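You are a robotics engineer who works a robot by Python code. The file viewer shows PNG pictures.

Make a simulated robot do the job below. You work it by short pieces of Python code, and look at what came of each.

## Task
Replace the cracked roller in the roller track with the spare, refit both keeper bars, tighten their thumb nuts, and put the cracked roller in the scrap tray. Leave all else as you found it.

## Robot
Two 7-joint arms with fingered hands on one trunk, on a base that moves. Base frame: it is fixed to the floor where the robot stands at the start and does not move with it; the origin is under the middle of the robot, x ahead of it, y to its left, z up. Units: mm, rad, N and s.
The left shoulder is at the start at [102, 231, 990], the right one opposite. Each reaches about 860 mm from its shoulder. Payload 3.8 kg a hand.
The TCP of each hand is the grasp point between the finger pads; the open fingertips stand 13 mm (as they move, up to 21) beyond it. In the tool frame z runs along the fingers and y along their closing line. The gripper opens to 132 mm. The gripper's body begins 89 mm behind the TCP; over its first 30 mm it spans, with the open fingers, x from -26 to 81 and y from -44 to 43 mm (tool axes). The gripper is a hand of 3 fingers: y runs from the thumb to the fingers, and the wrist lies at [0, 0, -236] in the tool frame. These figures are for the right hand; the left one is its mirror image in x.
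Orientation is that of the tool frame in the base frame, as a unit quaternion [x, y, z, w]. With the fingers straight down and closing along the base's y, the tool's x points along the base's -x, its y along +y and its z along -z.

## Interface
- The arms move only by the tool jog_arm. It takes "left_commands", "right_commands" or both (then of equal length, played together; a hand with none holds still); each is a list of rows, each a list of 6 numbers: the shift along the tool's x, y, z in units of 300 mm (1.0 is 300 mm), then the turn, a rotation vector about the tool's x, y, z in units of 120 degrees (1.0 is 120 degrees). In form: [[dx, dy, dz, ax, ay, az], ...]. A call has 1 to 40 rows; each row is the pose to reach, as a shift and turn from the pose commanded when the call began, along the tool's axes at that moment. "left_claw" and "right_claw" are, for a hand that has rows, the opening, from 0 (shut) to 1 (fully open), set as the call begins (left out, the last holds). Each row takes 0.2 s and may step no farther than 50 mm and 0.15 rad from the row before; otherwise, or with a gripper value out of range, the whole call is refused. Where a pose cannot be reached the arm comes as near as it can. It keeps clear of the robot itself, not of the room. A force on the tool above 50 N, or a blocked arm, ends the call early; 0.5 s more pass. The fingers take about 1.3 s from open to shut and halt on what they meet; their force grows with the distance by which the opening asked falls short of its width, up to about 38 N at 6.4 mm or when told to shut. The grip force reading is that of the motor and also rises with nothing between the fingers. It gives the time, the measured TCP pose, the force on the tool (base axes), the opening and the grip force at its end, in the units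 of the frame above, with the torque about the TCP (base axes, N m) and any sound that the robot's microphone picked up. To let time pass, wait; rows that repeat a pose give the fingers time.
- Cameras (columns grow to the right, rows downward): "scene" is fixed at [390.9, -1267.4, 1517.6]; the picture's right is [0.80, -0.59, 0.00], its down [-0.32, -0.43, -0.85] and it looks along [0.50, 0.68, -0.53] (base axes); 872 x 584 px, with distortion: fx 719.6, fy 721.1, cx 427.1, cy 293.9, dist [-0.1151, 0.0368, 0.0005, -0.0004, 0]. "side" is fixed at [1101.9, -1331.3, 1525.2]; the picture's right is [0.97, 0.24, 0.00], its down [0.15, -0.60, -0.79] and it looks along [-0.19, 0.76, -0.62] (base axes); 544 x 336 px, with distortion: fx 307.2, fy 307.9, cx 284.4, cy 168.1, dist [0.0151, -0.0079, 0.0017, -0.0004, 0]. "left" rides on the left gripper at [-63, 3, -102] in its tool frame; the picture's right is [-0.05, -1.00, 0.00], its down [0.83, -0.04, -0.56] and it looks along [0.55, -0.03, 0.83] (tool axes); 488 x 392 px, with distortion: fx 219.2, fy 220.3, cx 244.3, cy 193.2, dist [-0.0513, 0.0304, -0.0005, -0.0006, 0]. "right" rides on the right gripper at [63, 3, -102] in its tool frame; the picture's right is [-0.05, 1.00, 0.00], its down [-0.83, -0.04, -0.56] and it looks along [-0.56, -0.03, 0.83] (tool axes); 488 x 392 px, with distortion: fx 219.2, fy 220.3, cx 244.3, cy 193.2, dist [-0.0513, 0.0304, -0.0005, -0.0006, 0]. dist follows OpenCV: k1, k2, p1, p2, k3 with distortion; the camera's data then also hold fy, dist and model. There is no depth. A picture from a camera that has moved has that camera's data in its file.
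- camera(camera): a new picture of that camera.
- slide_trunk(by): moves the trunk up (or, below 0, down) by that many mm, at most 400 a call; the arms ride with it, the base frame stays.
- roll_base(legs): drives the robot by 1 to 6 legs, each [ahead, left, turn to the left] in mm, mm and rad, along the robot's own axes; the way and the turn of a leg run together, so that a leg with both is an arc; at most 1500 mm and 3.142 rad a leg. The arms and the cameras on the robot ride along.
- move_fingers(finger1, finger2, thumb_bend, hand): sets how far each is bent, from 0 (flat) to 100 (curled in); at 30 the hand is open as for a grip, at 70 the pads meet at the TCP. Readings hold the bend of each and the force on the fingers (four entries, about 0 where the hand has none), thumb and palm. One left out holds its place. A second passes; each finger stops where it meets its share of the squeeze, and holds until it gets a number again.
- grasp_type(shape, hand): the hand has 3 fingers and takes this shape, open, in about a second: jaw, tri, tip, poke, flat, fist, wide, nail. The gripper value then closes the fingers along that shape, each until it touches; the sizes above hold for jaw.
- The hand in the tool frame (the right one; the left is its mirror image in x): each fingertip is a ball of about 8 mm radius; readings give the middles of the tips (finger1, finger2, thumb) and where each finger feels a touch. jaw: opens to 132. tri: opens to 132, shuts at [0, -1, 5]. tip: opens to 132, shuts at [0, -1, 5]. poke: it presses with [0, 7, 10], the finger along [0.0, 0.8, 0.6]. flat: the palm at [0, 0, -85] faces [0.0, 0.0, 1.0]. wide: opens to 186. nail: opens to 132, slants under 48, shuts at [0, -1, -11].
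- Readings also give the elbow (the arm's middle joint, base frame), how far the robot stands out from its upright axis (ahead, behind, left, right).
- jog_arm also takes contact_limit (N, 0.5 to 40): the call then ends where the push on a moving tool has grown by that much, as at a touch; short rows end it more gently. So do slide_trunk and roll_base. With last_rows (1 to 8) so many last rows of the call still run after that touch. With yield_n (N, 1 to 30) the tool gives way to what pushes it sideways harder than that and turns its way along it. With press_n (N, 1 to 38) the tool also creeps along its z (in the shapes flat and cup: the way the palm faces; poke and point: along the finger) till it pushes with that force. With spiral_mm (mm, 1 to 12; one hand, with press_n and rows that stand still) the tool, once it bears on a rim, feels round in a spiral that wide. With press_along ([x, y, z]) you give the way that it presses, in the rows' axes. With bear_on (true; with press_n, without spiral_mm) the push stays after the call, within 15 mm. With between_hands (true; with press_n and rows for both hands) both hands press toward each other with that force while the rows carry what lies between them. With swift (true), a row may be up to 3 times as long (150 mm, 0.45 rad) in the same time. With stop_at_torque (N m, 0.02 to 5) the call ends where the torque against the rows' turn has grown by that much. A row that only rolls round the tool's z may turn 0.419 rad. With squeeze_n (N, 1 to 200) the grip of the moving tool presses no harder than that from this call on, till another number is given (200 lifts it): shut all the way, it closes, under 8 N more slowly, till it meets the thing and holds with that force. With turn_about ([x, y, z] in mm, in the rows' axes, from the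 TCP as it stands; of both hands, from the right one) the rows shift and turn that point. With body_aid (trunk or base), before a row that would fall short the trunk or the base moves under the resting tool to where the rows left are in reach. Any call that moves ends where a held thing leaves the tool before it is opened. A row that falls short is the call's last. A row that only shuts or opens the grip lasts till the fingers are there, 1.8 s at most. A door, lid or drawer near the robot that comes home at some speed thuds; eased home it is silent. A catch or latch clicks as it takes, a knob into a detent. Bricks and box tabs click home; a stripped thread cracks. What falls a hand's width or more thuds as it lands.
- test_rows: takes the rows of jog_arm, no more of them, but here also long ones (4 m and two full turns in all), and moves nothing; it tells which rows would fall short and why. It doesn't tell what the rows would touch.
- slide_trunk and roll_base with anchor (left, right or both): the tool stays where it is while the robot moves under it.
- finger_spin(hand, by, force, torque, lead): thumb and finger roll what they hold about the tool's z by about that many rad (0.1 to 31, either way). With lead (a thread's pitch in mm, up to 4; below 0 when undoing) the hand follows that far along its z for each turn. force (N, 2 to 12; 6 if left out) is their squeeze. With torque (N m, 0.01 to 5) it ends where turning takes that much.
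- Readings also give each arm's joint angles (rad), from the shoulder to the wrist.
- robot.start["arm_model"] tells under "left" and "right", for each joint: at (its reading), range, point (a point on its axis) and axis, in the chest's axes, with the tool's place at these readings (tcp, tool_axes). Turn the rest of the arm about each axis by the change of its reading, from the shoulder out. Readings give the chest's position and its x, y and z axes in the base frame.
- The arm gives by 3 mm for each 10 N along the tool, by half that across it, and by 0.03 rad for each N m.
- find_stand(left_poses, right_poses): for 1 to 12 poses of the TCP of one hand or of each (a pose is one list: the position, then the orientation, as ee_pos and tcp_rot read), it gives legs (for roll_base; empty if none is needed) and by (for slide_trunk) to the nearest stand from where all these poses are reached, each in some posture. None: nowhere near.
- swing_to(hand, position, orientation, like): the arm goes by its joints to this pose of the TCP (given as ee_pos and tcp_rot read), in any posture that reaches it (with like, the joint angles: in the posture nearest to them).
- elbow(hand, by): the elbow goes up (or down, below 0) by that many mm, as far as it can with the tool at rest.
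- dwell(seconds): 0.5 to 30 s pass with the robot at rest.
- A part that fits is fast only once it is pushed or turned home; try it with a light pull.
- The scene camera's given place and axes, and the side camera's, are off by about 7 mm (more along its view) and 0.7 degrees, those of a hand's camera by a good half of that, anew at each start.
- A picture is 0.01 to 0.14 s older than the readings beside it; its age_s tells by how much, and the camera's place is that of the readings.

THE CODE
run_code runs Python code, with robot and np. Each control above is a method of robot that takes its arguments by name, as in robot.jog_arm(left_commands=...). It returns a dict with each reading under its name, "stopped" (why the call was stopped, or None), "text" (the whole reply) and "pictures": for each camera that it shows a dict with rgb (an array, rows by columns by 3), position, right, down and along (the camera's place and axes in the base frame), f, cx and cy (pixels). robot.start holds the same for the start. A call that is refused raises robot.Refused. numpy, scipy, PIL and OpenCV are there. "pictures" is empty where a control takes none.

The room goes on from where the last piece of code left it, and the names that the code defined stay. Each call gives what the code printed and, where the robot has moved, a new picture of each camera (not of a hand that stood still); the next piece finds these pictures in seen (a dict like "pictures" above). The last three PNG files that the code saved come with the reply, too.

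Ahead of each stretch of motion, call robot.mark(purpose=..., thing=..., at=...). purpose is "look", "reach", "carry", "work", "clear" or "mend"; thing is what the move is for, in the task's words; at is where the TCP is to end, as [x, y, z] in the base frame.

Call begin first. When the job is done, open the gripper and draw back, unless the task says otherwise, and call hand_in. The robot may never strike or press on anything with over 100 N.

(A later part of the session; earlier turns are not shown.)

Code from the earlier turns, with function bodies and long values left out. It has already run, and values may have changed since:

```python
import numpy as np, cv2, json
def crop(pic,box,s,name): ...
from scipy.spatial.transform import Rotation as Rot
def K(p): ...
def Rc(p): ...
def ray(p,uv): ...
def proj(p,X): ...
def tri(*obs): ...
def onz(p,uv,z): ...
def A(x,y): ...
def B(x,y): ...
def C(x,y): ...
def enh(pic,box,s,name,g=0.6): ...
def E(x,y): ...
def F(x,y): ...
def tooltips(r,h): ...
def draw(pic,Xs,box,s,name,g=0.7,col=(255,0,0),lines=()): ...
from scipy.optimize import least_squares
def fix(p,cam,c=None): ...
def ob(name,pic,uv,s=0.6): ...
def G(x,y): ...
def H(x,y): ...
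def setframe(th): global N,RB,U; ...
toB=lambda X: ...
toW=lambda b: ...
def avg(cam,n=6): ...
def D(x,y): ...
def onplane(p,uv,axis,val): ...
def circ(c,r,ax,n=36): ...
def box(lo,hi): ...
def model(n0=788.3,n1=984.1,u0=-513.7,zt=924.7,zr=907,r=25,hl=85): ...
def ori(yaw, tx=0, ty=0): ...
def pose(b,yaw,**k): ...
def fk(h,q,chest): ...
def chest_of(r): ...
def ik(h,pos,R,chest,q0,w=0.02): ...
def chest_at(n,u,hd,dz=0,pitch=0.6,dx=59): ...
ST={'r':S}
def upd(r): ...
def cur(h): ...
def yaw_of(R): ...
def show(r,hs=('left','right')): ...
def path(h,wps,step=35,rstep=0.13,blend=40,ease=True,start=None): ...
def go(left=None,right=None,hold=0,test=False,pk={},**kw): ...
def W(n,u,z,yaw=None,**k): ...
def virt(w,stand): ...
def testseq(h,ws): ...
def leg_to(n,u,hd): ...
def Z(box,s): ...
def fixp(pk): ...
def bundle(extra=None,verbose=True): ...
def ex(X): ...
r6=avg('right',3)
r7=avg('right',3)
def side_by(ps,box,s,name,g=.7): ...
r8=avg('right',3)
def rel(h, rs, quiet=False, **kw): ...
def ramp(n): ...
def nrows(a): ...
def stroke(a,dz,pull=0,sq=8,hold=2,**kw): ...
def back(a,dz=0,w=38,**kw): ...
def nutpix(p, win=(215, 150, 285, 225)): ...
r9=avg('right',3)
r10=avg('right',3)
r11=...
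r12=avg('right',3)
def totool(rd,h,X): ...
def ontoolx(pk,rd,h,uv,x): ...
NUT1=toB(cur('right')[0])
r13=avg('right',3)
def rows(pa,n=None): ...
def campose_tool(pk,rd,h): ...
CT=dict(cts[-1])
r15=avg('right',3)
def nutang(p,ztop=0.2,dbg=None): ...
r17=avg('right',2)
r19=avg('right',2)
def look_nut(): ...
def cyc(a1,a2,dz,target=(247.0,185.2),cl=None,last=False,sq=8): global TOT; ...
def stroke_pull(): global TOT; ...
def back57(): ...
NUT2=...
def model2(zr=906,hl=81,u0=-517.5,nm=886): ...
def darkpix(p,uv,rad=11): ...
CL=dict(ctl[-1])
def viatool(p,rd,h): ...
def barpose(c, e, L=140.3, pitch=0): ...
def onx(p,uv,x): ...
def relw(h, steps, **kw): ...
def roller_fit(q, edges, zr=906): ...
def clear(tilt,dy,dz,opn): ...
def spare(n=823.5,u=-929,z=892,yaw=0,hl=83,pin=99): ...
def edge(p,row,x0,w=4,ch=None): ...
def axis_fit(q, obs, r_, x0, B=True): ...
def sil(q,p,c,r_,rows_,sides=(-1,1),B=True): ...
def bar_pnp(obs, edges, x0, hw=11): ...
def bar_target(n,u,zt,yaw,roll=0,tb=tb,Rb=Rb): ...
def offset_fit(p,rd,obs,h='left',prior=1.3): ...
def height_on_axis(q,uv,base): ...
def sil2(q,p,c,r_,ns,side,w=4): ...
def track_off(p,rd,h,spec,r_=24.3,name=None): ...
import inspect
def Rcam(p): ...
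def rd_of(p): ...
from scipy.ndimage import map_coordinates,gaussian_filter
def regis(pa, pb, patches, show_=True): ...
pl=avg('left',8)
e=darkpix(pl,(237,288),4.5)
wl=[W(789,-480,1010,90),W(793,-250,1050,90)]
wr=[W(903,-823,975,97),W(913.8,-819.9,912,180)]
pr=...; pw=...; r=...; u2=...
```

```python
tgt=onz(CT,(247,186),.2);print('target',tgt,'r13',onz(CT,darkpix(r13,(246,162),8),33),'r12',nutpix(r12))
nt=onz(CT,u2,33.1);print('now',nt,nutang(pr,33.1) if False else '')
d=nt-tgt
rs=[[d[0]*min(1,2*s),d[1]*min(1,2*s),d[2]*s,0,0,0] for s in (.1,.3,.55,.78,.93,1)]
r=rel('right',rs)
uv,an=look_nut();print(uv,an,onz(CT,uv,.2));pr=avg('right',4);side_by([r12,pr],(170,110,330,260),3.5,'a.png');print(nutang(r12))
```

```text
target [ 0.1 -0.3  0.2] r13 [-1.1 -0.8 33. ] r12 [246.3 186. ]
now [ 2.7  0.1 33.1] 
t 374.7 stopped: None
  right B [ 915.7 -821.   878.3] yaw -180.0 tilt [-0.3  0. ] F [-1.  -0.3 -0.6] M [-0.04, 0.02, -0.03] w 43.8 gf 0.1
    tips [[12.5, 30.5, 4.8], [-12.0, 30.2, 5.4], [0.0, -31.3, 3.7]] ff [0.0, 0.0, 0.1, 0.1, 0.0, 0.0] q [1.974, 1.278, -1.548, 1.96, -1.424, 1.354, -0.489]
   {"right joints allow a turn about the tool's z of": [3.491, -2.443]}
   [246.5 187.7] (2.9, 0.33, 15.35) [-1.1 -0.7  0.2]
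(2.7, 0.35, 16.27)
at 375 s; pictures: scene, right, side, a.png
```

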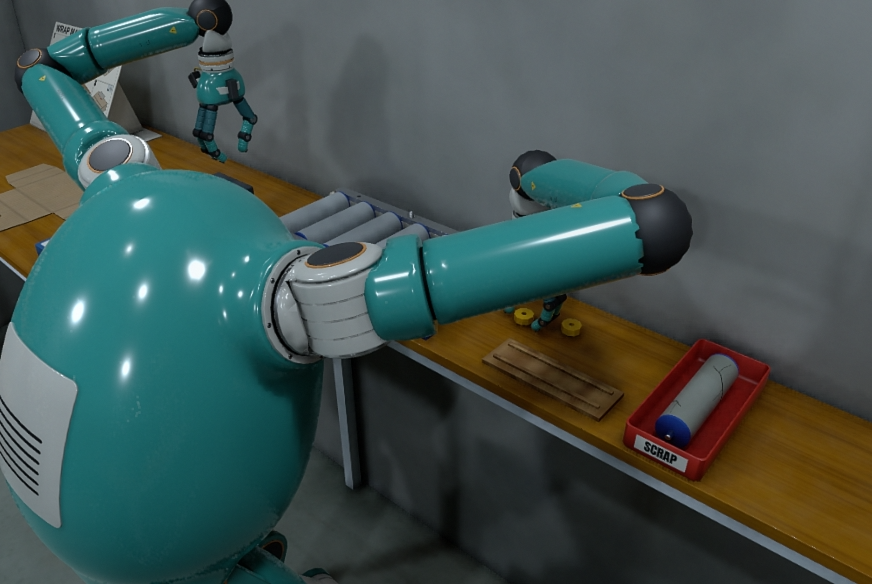

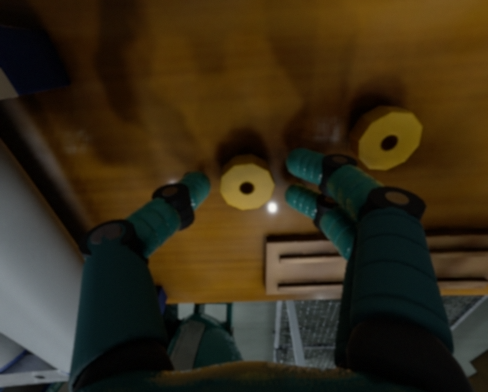

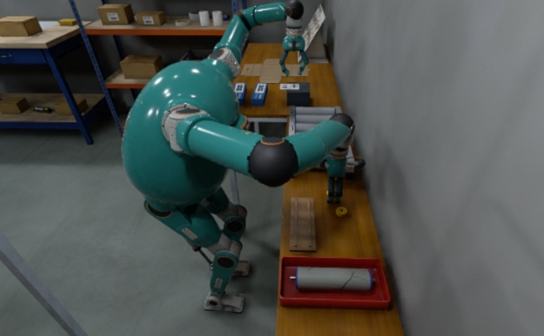

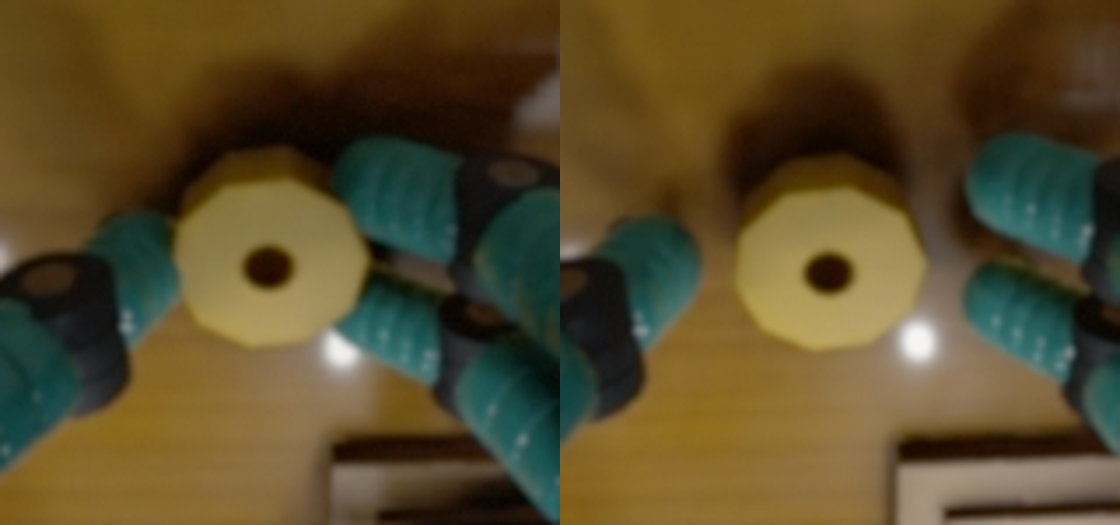

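```python
def nutfit(p,x0=None,R_=16.0,name=None,skip=()):
    # fit the 10-gon top face (lower 2/3 of the outline) and the bore: returns x,y,z,angle in the tool frame
    a=p['rgb'].astype(float);Y=((a[...,0]+a[...,1])/2-a[...,2]);Y=Y-2*np.clip(a[...,1]-a[...,0],0,999);Y=np.minimum(Y,a[...,1])
    G=a[...,1]+a[...,0]
    uv=nutpix(p);c=onz(CT,uv,.2);an0=nutang(p)[0];pts=[]
    for t in np.radians(np.arange(70,291,3.)):
        rr=np.arange(12.5,19,.05);X=c+np.c_[rr*np.cos(t),rr*np.sin(t),0*rr];q=proj(CT,X);v=map_coordinates(G,[q[:,1],q[:,0]],order=3)
        g=-np.gradient(gaussian_filter(v,4));k=g.argmax();w=np.clip(g-g[k]*.5,0,None)*(abs(np.arange(len(g))-k)<25);kk=(w*np.arange(len(g))).sum()/w.sum();pts.append(q[int(round(kk))])
    pts=np.array(pts)
    def f(x):
        X=np.array([onz(CT,q,x[2]) for q in pts])-x[:3];t=np.arctan2(X[:,1],X[:,0]);r_=np.hypot(X[:,0],X[:,1]);ph=(t-np.radians(x[3]))%np.radians(36)-np.radians(18)
        return np.r_[r_*np.cos(ph)-R_*np.cos(np.radians(18)),2*(onz(CT,uv,x[2])-x[:3])[:2]]
    s=least_squares(f,[c[0],c[1],.2,an0],loss='soft_l1',f_scale=.15)
    if name:
        t=np.radians(s.x[3]+36*np.arange(11));draw(dict(CT,rgb=p['rgb']),[s.x[:3]],(200,140,300,230),8,name,lines=[s.x[:3]+np.c_[R_*np.cos(t),R_*np.sin(t),0*t]])
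    return np.round(s.x,2),round(float(np.std(s.fun)),2)
pr=avg('right',8)
for nm,p_ in (('r6',r6),('r7',r7),('r8',r8),('r9',r9),('r10',r10),('r11',r11),('r12',r12),('r15',r15),('r17',r17),('r19',r19),('now',pr)):
    try:print(nm,nutfit(p_,name='a.png' if nm=='now' else ('b.png' if nm=='r12' else None)),toB(np.array(p_['position'])))
    except Exception as ex:print(nm,ex)
```

```text
r6 (array([ 0.3,  0.6, -0.9, 14.3]), 0.22) [ 726.6 -536.1 1048.3]
r7 (array([ 3.5,  0.8, -4.2, 17.8]), 0.85) [ 848.9 -498.8 1047.8]
r8 (array([  1.6,   0.1,  -2.6, -11.8]), 0.54) [ 726.7 -502.1 1049.8]
r9 (array([ 1.1, -0.2, -1.7, 13.1]), 0.47) [ 727.1 -502.1 1051.7]
r10 (array([ 0.5, -0.1, -0.7, 13.2]), 0.63) [ 726.4 -500.6 1058. ]
r11 (array([  0.4,  -0.3,  -0.8, -21.3]), 0.55) [ 977.2 -821.9  995.1]
r12 (array([ 1.5, -0.6, -2.2, 14.8]), 0.38) [ 977.4 -821.8  979.4]
r15 (array([ 1.9, -1. , -2.3, 15.3]), 0.1) [ 924.1 -497.7 1045.5]
r17 (array([ 1.5, -0.8, -2.6,  2.2]), 0.09) [ 926.7 -494.7 1046. ]
r19 (array([ 2.2, -0.3, -2.1, -1.9]), 0.09) [ 926.7 -495.5 1045.5]
now (array([-1.5, -0.8,  0.8, 12.9]), 0.21) [ 980.1 -824.9  979.3]
at 375 s; pictures: b.png, a.png
```

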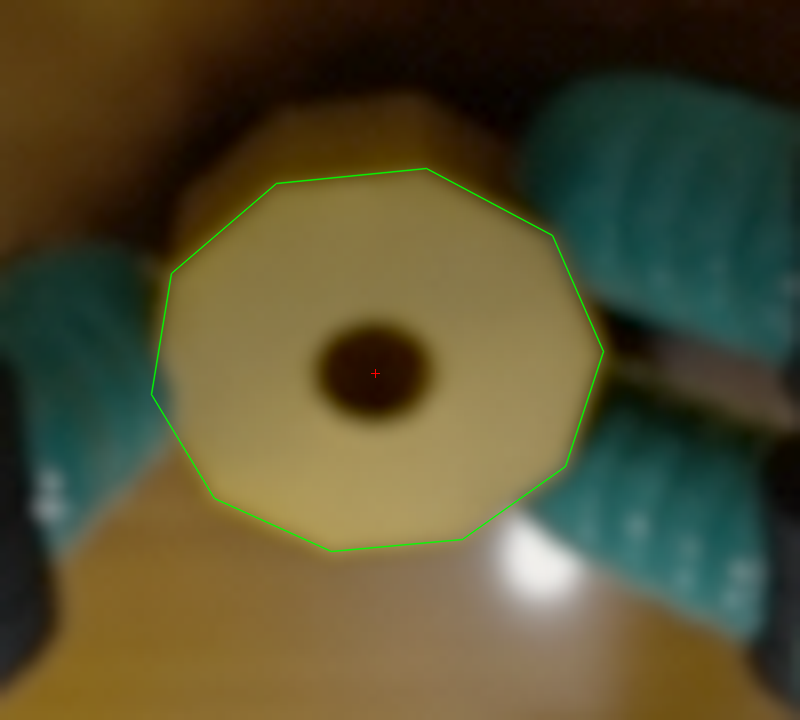

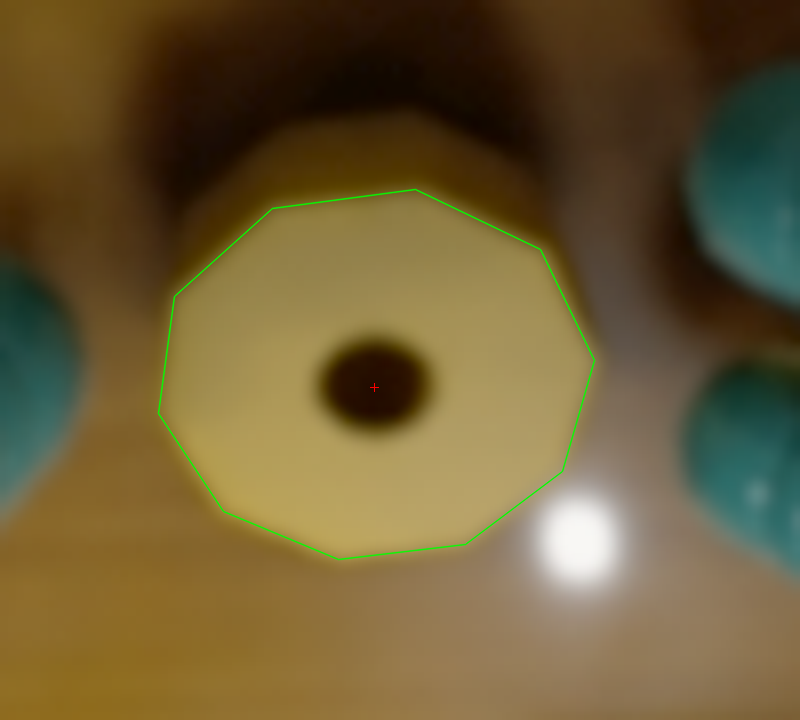

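```python
a=nutpix(pr);b=darkpix(pr,(388.5,143),10);print(a,b)
for zz in (-1,0,1,2,3):print(zz,onz(CT,a,zz),np.linalg.norm(onz(CT,a,zz)-onz(CT,b,zz)))
print(CT['f'],CT.get('fy'),CT.get('dist'))
```

```text
[246.5 187.7] [388.8 142.5]
-1 [-0.3 -0.6 -1. ] 77.76577674300978
0 [-0.9 -0.6  0. ] 78.49850206779563
1 [-1.5 -0.7  1. ] 79.23122739258143
2 [-2.2 -0.7  2. ] 79.96395271736726
3 [-2.8 -0.7  3. ] 80.69667804215308
219.2 220.3 [-0.1  0.  -0.  -0.   0. ]
at 375 s; pictures: none, as the robot has not moved
```

```python
r=rel('right',[[-1.3,-.3,.7,0,0,0]]*5,right_claw=0,squeeze_n=14)
pr=avg('right',6);print(nutpix(pr),nutfit(pr,name='a.png'))
```

```text
t 376.2 stopped: None
  right B [ 914.8 -819.4  877.3] yaw -180.0 tilt [-0.3  0. ] F [-0.4 -0.5 -0.3] M [0.01, 0.02, -0.02] w 24.2 gf 14.4
    tips [[12.9, 18.8, 4.3], [-12.4, 17.5, 5.0], [0.1, -21.4, 3.2]] ff [5.7, 6.0, 0.0, 0.0, 11.7, 0.0] q [1.972, 1.278, -1.548, 1.963, -1.426, 1.351, -0.485]
   {'left_mean force': [0.02, -0.24, 0.05], 'right_mean force': [-0.1, 0.29, 0.16], 'right_touch': [[6.9, 14.0, 4.6], [-8.7, 13.6, 4.8], [0.5, -13.6, 3.3]], "right joints allow a turn about the tool's z of": [3.491, -2.443]}
   [248.9 187.7] (array([ 0.5,  0.9, -2.3, 14.5]), 0.34)
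at 376 s; pictures: scene, right, side, a.png
```

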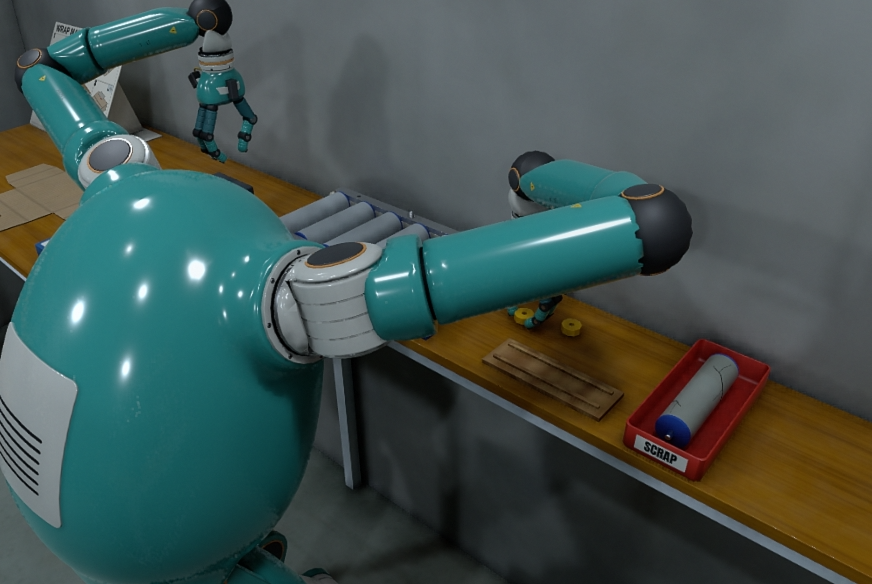

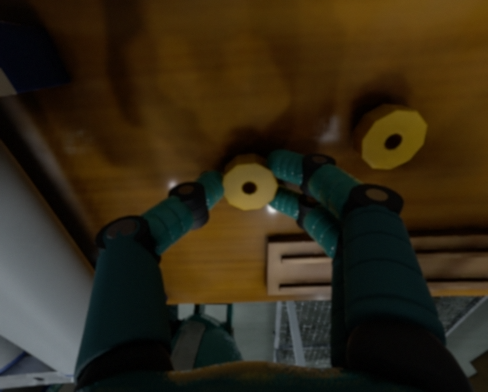

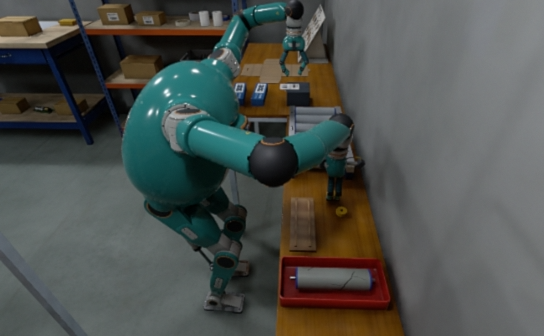

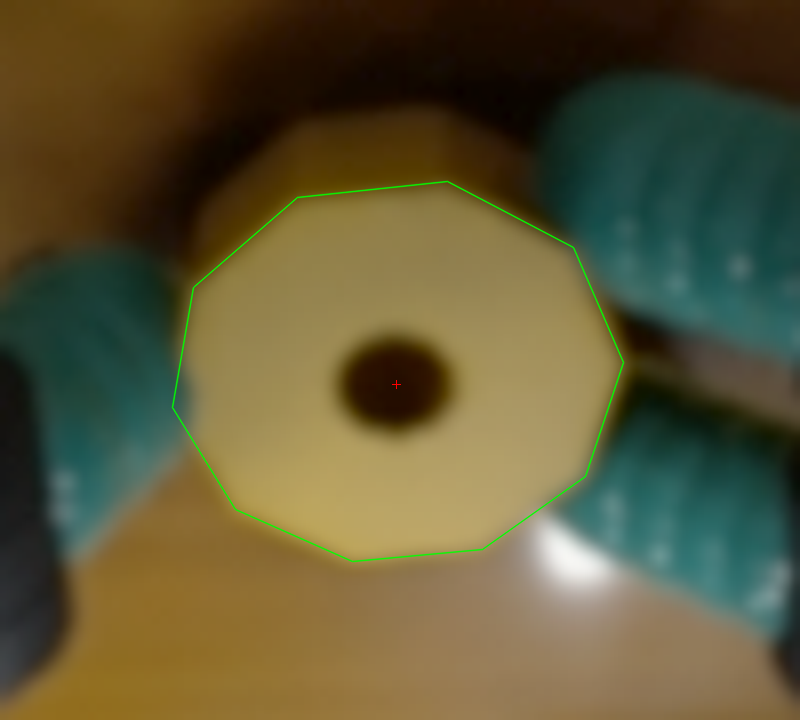

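```python
robot.mark(purpose='carry',thing='thumb nut',at=toW((788,-517.5,950)).tolist())
wr=[W(913,-818,925,190),W(890,-765,988,235),W(830,-620,1008,295),W(788,-517.5,1003,345)]
r=go(right=wr,test=True,pk=dict(rstep=.14))
if 'every row is in reach' in r['text']:
    r=go(right=wr,pk=dict(rstep=.14))
    pr=avg('right',8);pw=viatool(pr,ST['r'],'right');print(nutpix(pr),nutfit(pr))
    draw(pw,[toW((788,-517.5,z_)) for z_ in (926.4,941.5)],(190,100,310,230),7,'a.png')
```

```text
23 every row is in reach
right fingertips at the last pose, as now bent (base frame): [[869.0, -318.0, 997.0], [893.0, -320.0, 998.0], [880.0, -358.0, 1000.0]]
t 381.3 stopped: None
  right B [ 786.9 -518.6 1003.6] yaw -15.3 tilt [ 0.3 -0.2] F [-0.2  0.6  0. ] M [-0.03, 0.02, 0.03] w 24.2 gf 13.2
    tips [[12.9, 18.8, 4.3], [-12.4, 17.5, 5.0], [0.1, -21.4, 3.2]] ff [5.9, 6.3, 0.1, 0.0, 11.7, 0.0] q [2.222, 0.464, -1.203, 1.77, -1.286, 1.641, -2.637]
   {'right_touch': [[8.3, 14.3, 5.4], [-8.1, 13.6, 5.0], [0.2, -14.6, 3.3]], "right joints allow a turn about the tool's z of": [6.109, -0.349]}
   [249.5 187.4] (array([-1.8,  1.7,  1.7, 22.7]), 0.95)
at 381 s; pictures: scene, right, side, a.png
```

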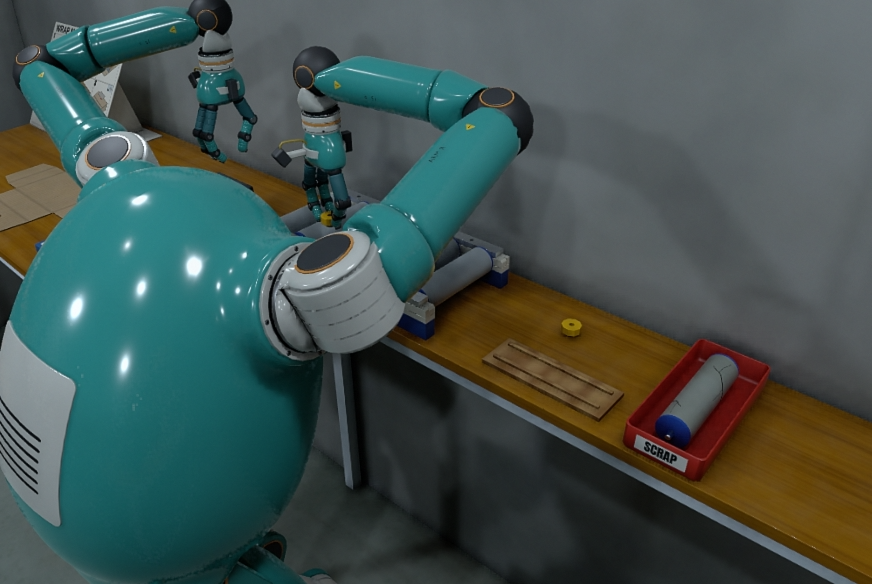

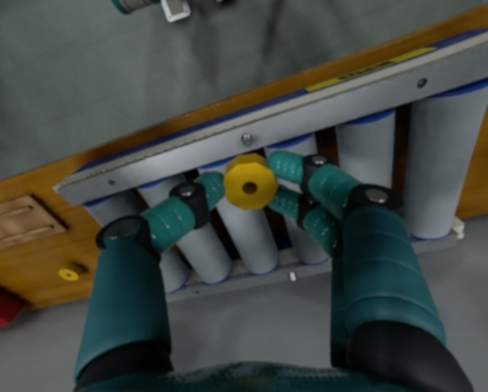

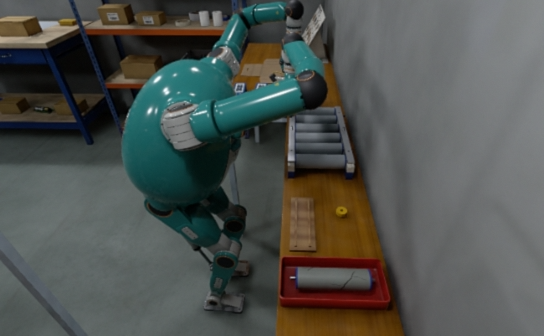

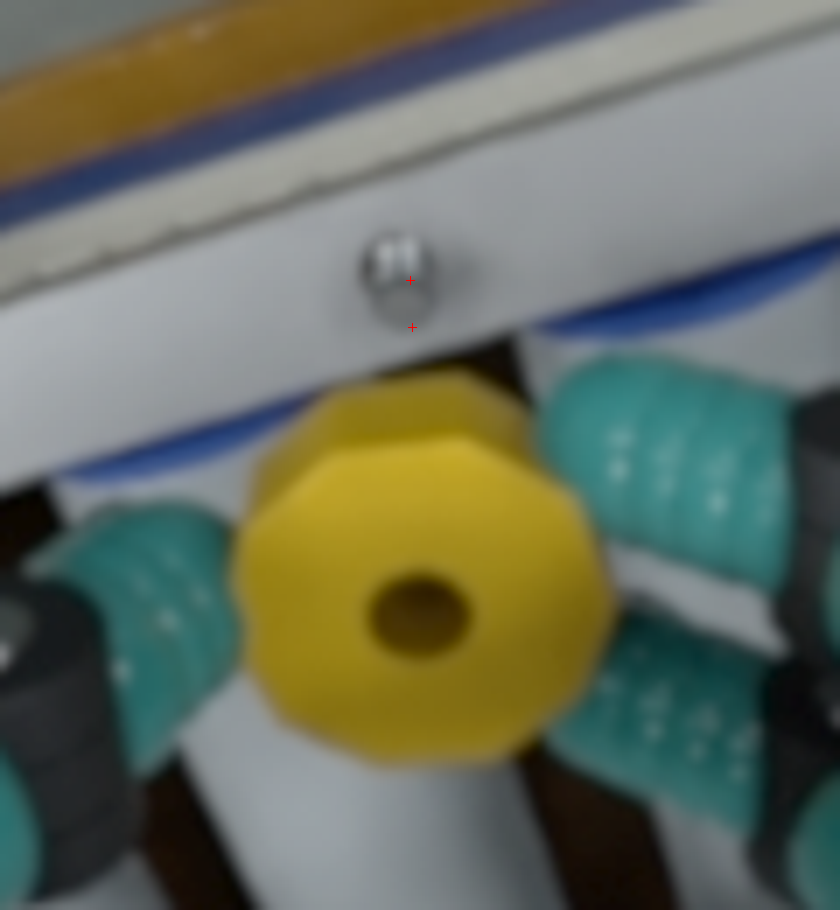

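```python
hovR=avg('right',16);hovR_r=ST['r']
print('left cam: stud top z if centred', [(zz,onz(CL,(243.3,194.3),zz)) for zz in (-10,-12,-14)])
pa=np.array(hovR['rgb']);crop(hovR,(230,123,264,157),24,'a.png')
side_by([hovR],(95,165,130,200),20,'b.png',g=1);side_by([hovR],(405,65,440,100),20,'c.png',g=1)
```

```text
left cam: stud top z if centred [(-10, array([ -0.3,  -0.9, -10. ])), (-12, array([ -1.6,  -0.8, -12. ])), (-14, array([ -2.9,  -0.8, -14. ]))]
at 381 s; pictures: a.png, b.png, c.png
```

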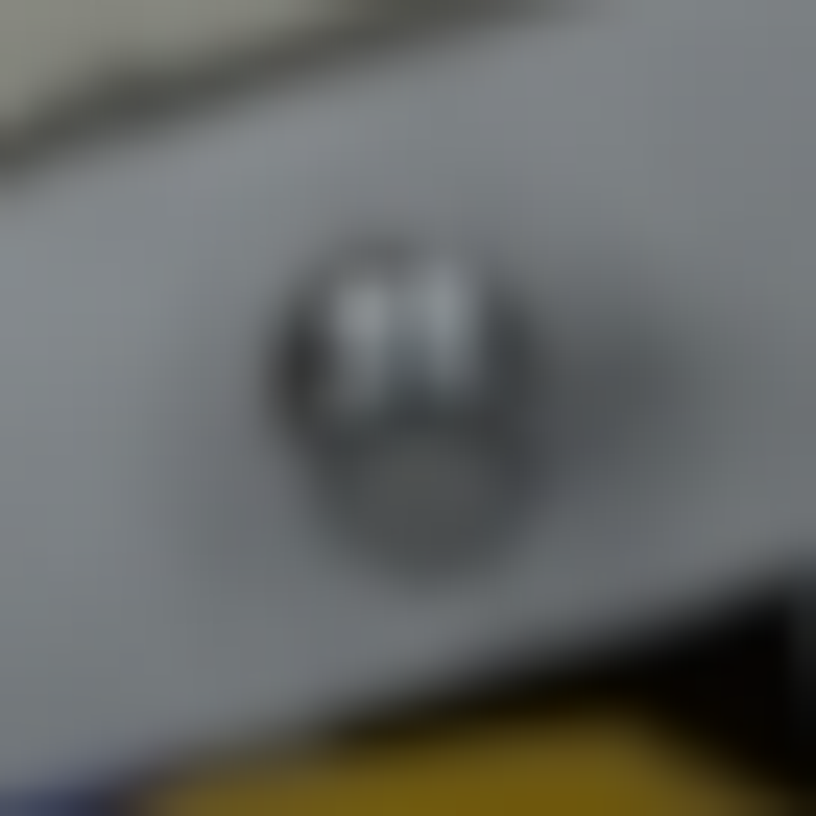

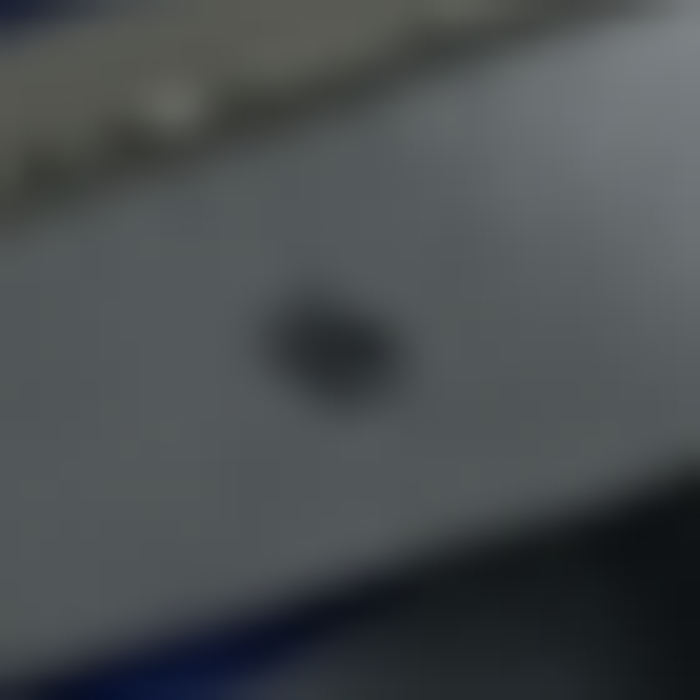

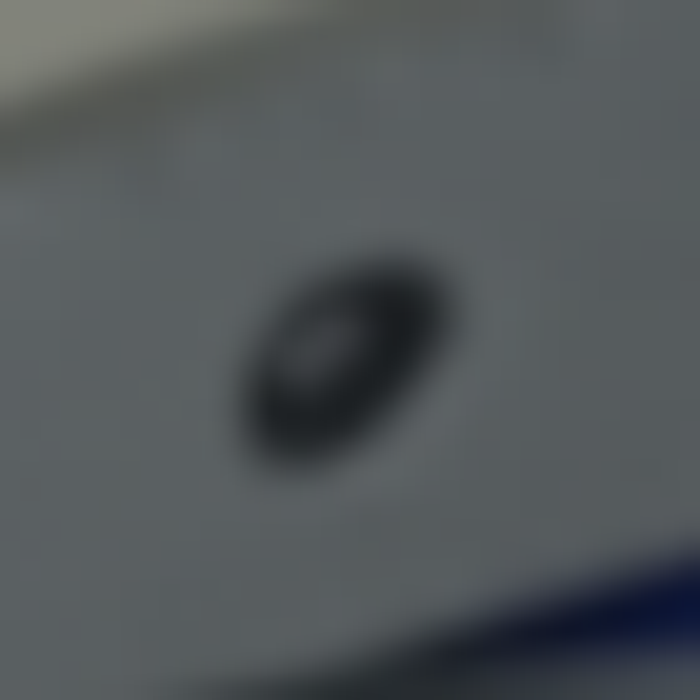

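```python
pw=viatool(hovR,hovR_r,'right');p0,R0=cur('right')
for zz in (925,926.4,928):
    A_=[toB(onz(pw,uv,zz)) for uv in ((111.1,182.1),(246.2,137.9),(421.75,82.6))];s_=toB(onz(pw,(247.35,142.9),zz+10.7))
    print(zz,A_,np.round([np.linalg.norm(A_[0]-A_[1]),np.linalg.norm(A_[2]-A_[1])],1),'stud',s_)
uv=nutpix(hovR)
for zt in (-1.5,0,1.5):print('nut top',zt,toB(p0+R0.apply(onz(CT,uv,zt))))
print(nutpix(r9),nutpix(r10),nutpix(r8))
# r9/r10: nut still on the stud, same yaw
Rt=Rot.from_quat(hovR_r['right_tcp_rot']).as_matrix();RtcR=Rt.T@Rcam(hovR);ptcR=Rt.T@(np.array(hovR['position'])-p0)
def rdR(p):
    R=Rcam(p)@RtcR.T;return {'right_tcp_rot':Rot.from_matrix(R).as_quat(),'right_ee_pos':np.array(p['position'])-R@ptcR}
for nm,p_ in (('r6',r6),('r7',r7),('r8',r8),('r9',r9),('r10',r10)):
    d=rdR(p_);R=Rot.from_quat(d['right_tcp_rot']);print(nm,toB(d['right_ee_pos']),np.round(yaw_of(R)[0],1),yaw_of(R)[1],'nut',toB(d['right_ee_pos']+R.apply(onz(CT,nutpix(p_),0))))
side_by([r9,r10],(0,0,488,392),1.6,'a.png')
```

```text
925 [array([ 786.4, -661. ,  925. ]), array([ 786.5, -518.8,  925. ]), array([ 786.9, -375.9,  925. ])] [142.2 142.9] stud [ 787.2 -518.1  935.7]
926.4 [array([ 785.9, -659.8,  926.4]), array([ 786. , -518.7,  926.4]), array([ 786.4, -376.9,  926.4])] [141.2 141.8] stud [ 786.7 -517.9  937.1]
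928 [array([ 785.4, -658.4,  928. ]), array([ 785.4, -518.5,  928. ]), array([ 785.9, -377.9,  928. ])] [139.9 140.5] stud [ 786.1 -517.8  938.7]
nut top -1.5 [ 787.  -517.5 1005.1]
nut top 0 [ 787.9 -517.7 1003.6]
nut top 1.5 [ 788.8 -518.  1002.1]
[246.9 185.8] [247.  185.8] [247.4 186.5]
r6 [ 784.1 -520.3  946.8] 19.4 [-0.4 -0.2] nut [ 784.  -519.7  946.8]
r7 [ 790.2 -514.8  947. ] -161.1 [-0.2 -0.2] nut [ 790.7 -515.3  947. ]
r8 [ 785.5 -517.7  949. ] -10.8 [ 0.2 -0.1] nut [ 785.6 -517.8  949. ]
r9 [ 785.8 -517.3  950.7] -10.5 [ 0.1 -0.1] nut [ 785.3 -517.6  950.7]
r10 [ 785.1 -515.9  957.1] -10.7 [ 0.1 -0. ] nut [ 784.7 -516.2  957.1]
at 381 s; pictures: a.png
```

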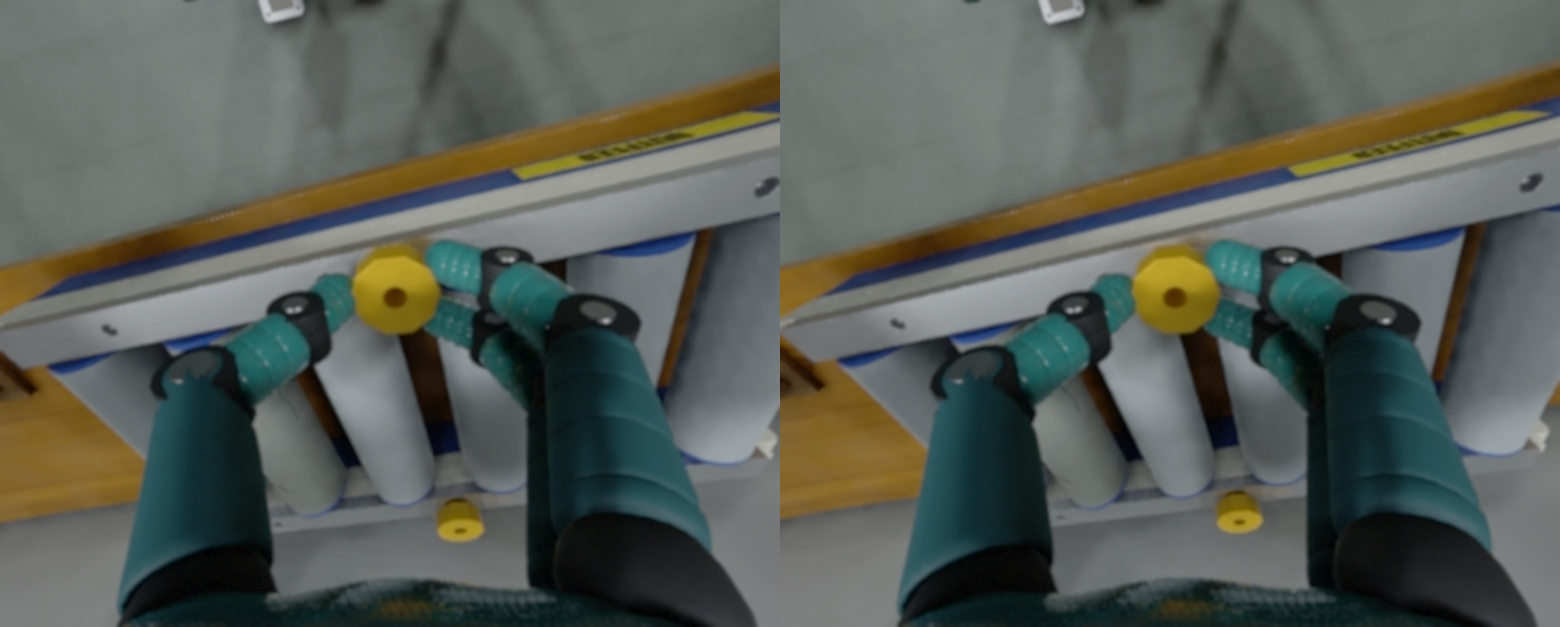

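```python
r=relw('right',[[-1.2*min(1,2*s),-.2*min(1,2*s),-42*s] for s in (.12,.38,.66,.88,1)],quiet=True)
r=relw('right',[[0,0,-z_] for z_ in (2,4,5.5,7,8.5,10,11.5,13,14.5)],contact_limit=2.5)
pr=avg('right',8);print(nutpix(pr));side_by([r9,pr],(150,110,350,260),3.2,'a.png')
```

```text
t 384.9 stopped: stopped in row 9 (right hand): the force on the tool changed by as much as was asked; the commanded pose now lies on the row's line, as far along as the tool got
  right B [ 786.9 -518.6  947.1] yaw -15.3 tilt [ 0.3 -0.2] F [0.4 0.2 0.6] M [0.02, -0.01, 0.01] w 24.3 gf 13.7
    tips [[12.0, 18.1, 3.9], [-12.4, 17.5, 5.0], [0.1, -21.4, 3.2]] ff [6.5, 7.2, 0.1, 0.0, 12.4, 0.0] q [2.164, 0.454, -1.288, 1.826, -1.37, 1.553, -2.608]
   {'right_touch': [[8.2, 14.6, 4.4], [-9.2, 14.1, 5.0], [-0.2, -14.0, 3.7]], "right joints allow a turn about the tool's z of": [6.109, -0.349], 'stopped in row 9 (right hand)': "the force on the tool changed by as much as was asked; the commanded pose now lies on the row's line, as far along as the tool got"}
   [249.2 187.7]
at 385 s; pictures: scene, right, side, a.png
```

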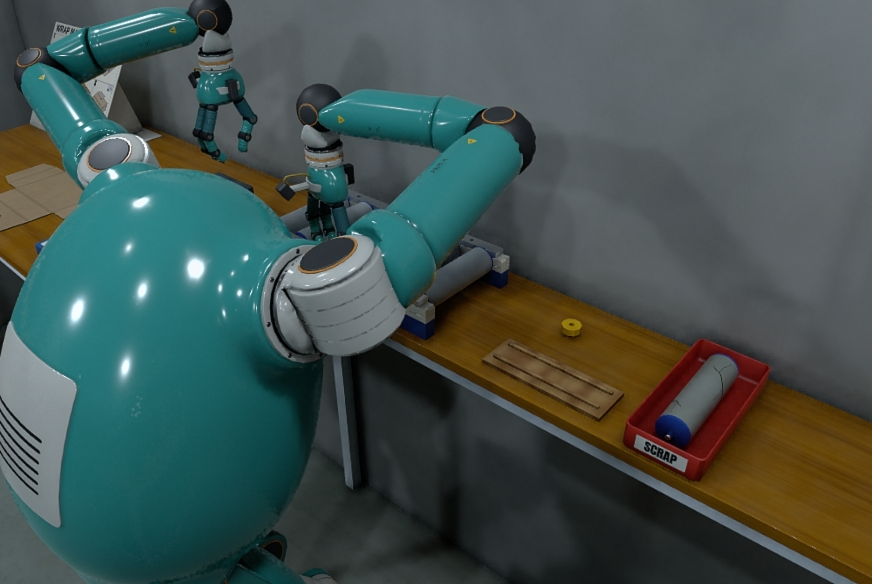

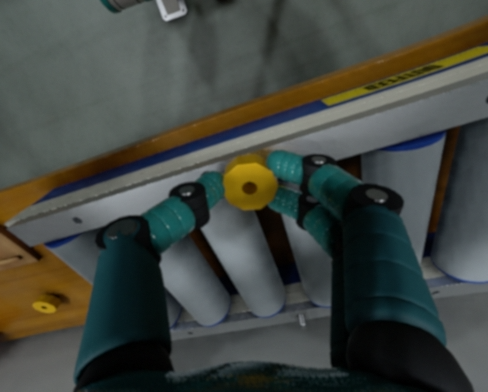

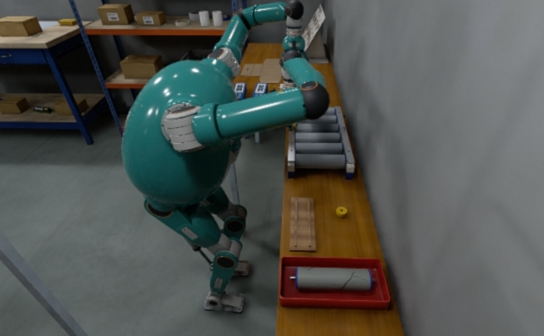

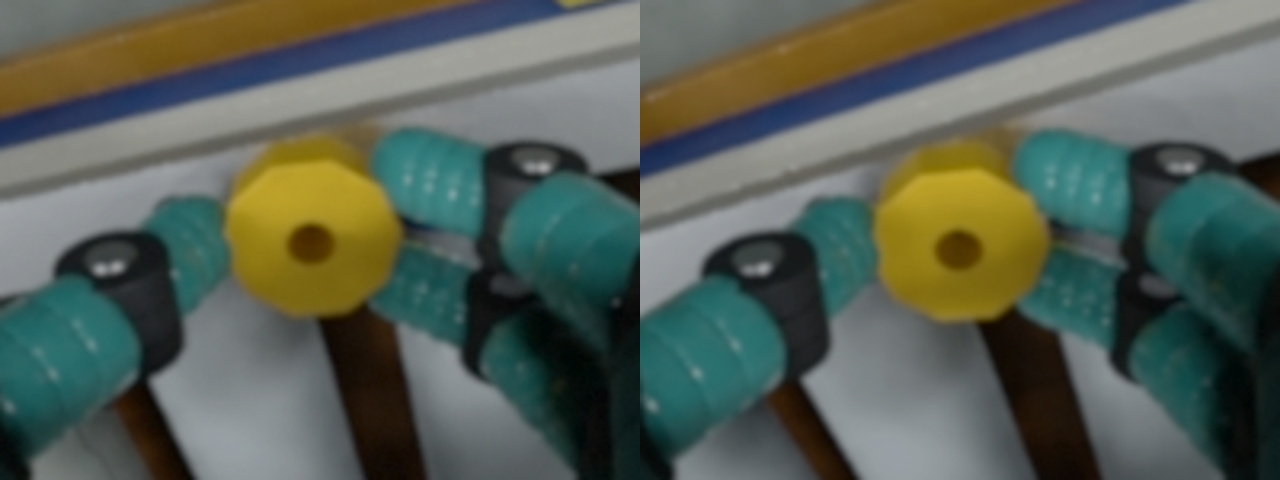

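```python
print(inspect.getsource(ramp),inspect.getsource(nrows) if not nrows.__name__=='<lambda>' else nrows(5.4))
robot.mark(purpose='work',thing='thumb nut',at=toW((787,-518,944)).tolist())
z_start=toB(cur('right')[0]);start_pic=pr
a=5.4;rs=[[0,0,0,0,0,s*a] for s in ramp(nrows(a))]
try:
    r=rel('right',rs,press_n=2,stop_at_torque=.12,turn_about=[-.3,.8,0])
except robot.Refused as ex:
    print('refused',ex)
pr=avg('right',6);print(nutpix(pr),nutang(pr),nutang(start_pic));side_by([start_pic,pr],(150,110,350,260),3.2,'a.png')
```

```text
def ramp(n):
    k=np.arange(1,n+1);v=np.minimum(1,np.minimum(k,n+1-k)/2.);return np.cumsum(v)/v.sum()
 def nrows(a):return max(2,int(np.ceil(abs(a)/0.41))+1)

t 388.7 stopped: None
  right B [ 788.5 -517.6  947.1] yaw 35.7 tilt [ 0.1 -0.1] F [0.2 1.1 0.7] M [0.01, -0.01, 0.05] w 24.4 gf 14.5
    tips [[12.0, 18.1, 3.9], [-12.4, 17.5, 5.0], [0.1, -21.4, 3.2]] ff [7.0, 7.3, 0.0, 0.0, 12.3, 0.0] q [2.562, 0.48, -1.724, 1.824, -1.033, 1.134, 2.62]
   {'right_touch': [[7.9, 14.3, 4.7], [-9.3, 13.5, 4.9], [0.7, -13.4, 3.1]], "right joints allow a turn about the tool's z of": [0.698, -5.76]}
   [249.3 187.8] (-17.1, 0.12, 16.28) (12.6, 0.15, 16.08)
at 389 s; pictures: scene, right, side, a.png
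```

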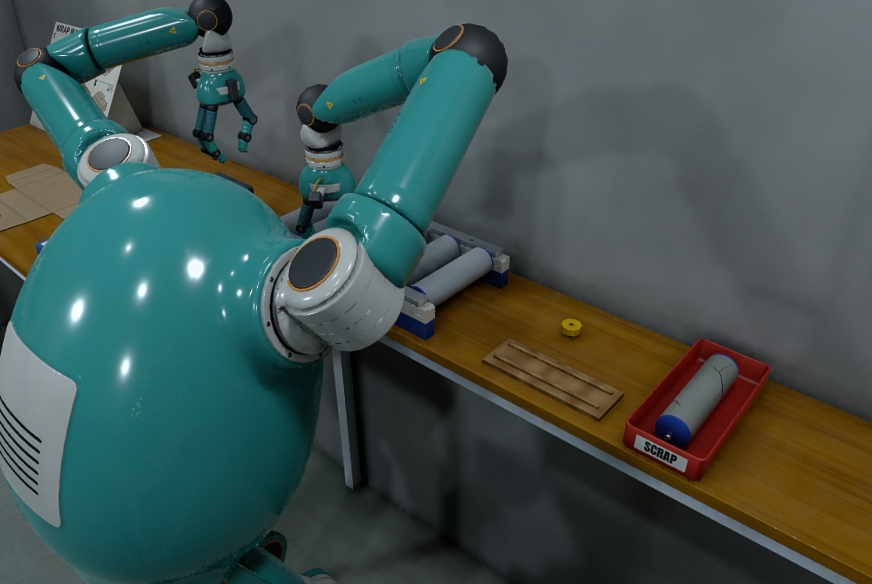

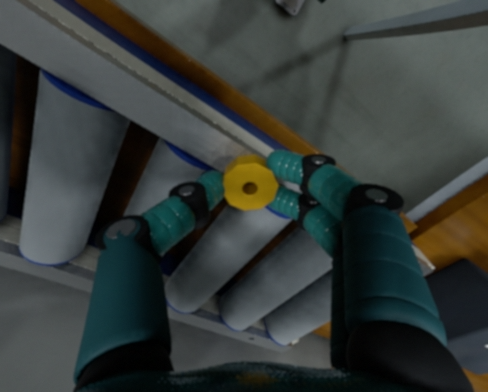

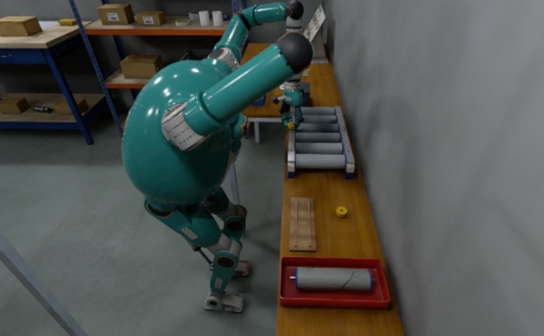

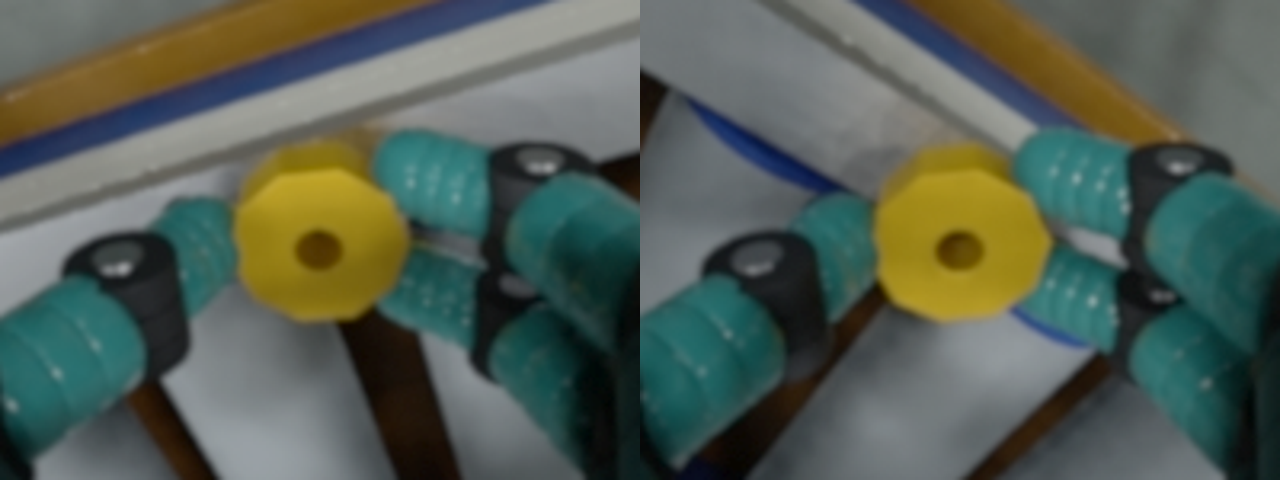

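```python
def back2(a,sh=(0,0,0),w=38):
    rs=[[0]*6]+[[sh[0]*s,sh[1]*s,sh[2]*s,0,0,s*a] for s in ramp(nrows(a))]
    return rel('right',rs,right_claw=w/132)
r=back2(-5.3,(0,.8,-.4))
pr=avg('right',6);print(nutpix(pr),nutang(pr),nutfit(pr,name='b.png'));side_by([start_pic,pr],(150,110,350,260),3.2,'a.png')
```

```text
t 392.9 stopped: None
  right B [ 787.1 -518.2  945.5] yaw -20.8 tilt [ 0.2 -0.1] F [0.3 0.3 0. ] M [0.01, -0.03, -0.01] w 38.0 gf 0.1
    tips [[12.5, 26.7, 4.5], [-11.9, 27.2, 4.3], [-0.1, -27.8, 3.4]] ff [0.0, 0.0, 0.1, 0.0, 0.0, 0.0] q [2.101, 0.436, -1.234, 1.827, -1.419, 1.609, -2.501]
   {"right joints allow a turn about the tool's z of": [6.109, -0.524]}
   [249.5 188.4] (-6.6, 0.3, 16.53) (array([ 1.1,  1.2, -4.4, -7.6]), 0.14)
at 393 s; pictures: scene, right, side, b.png, a.png
```

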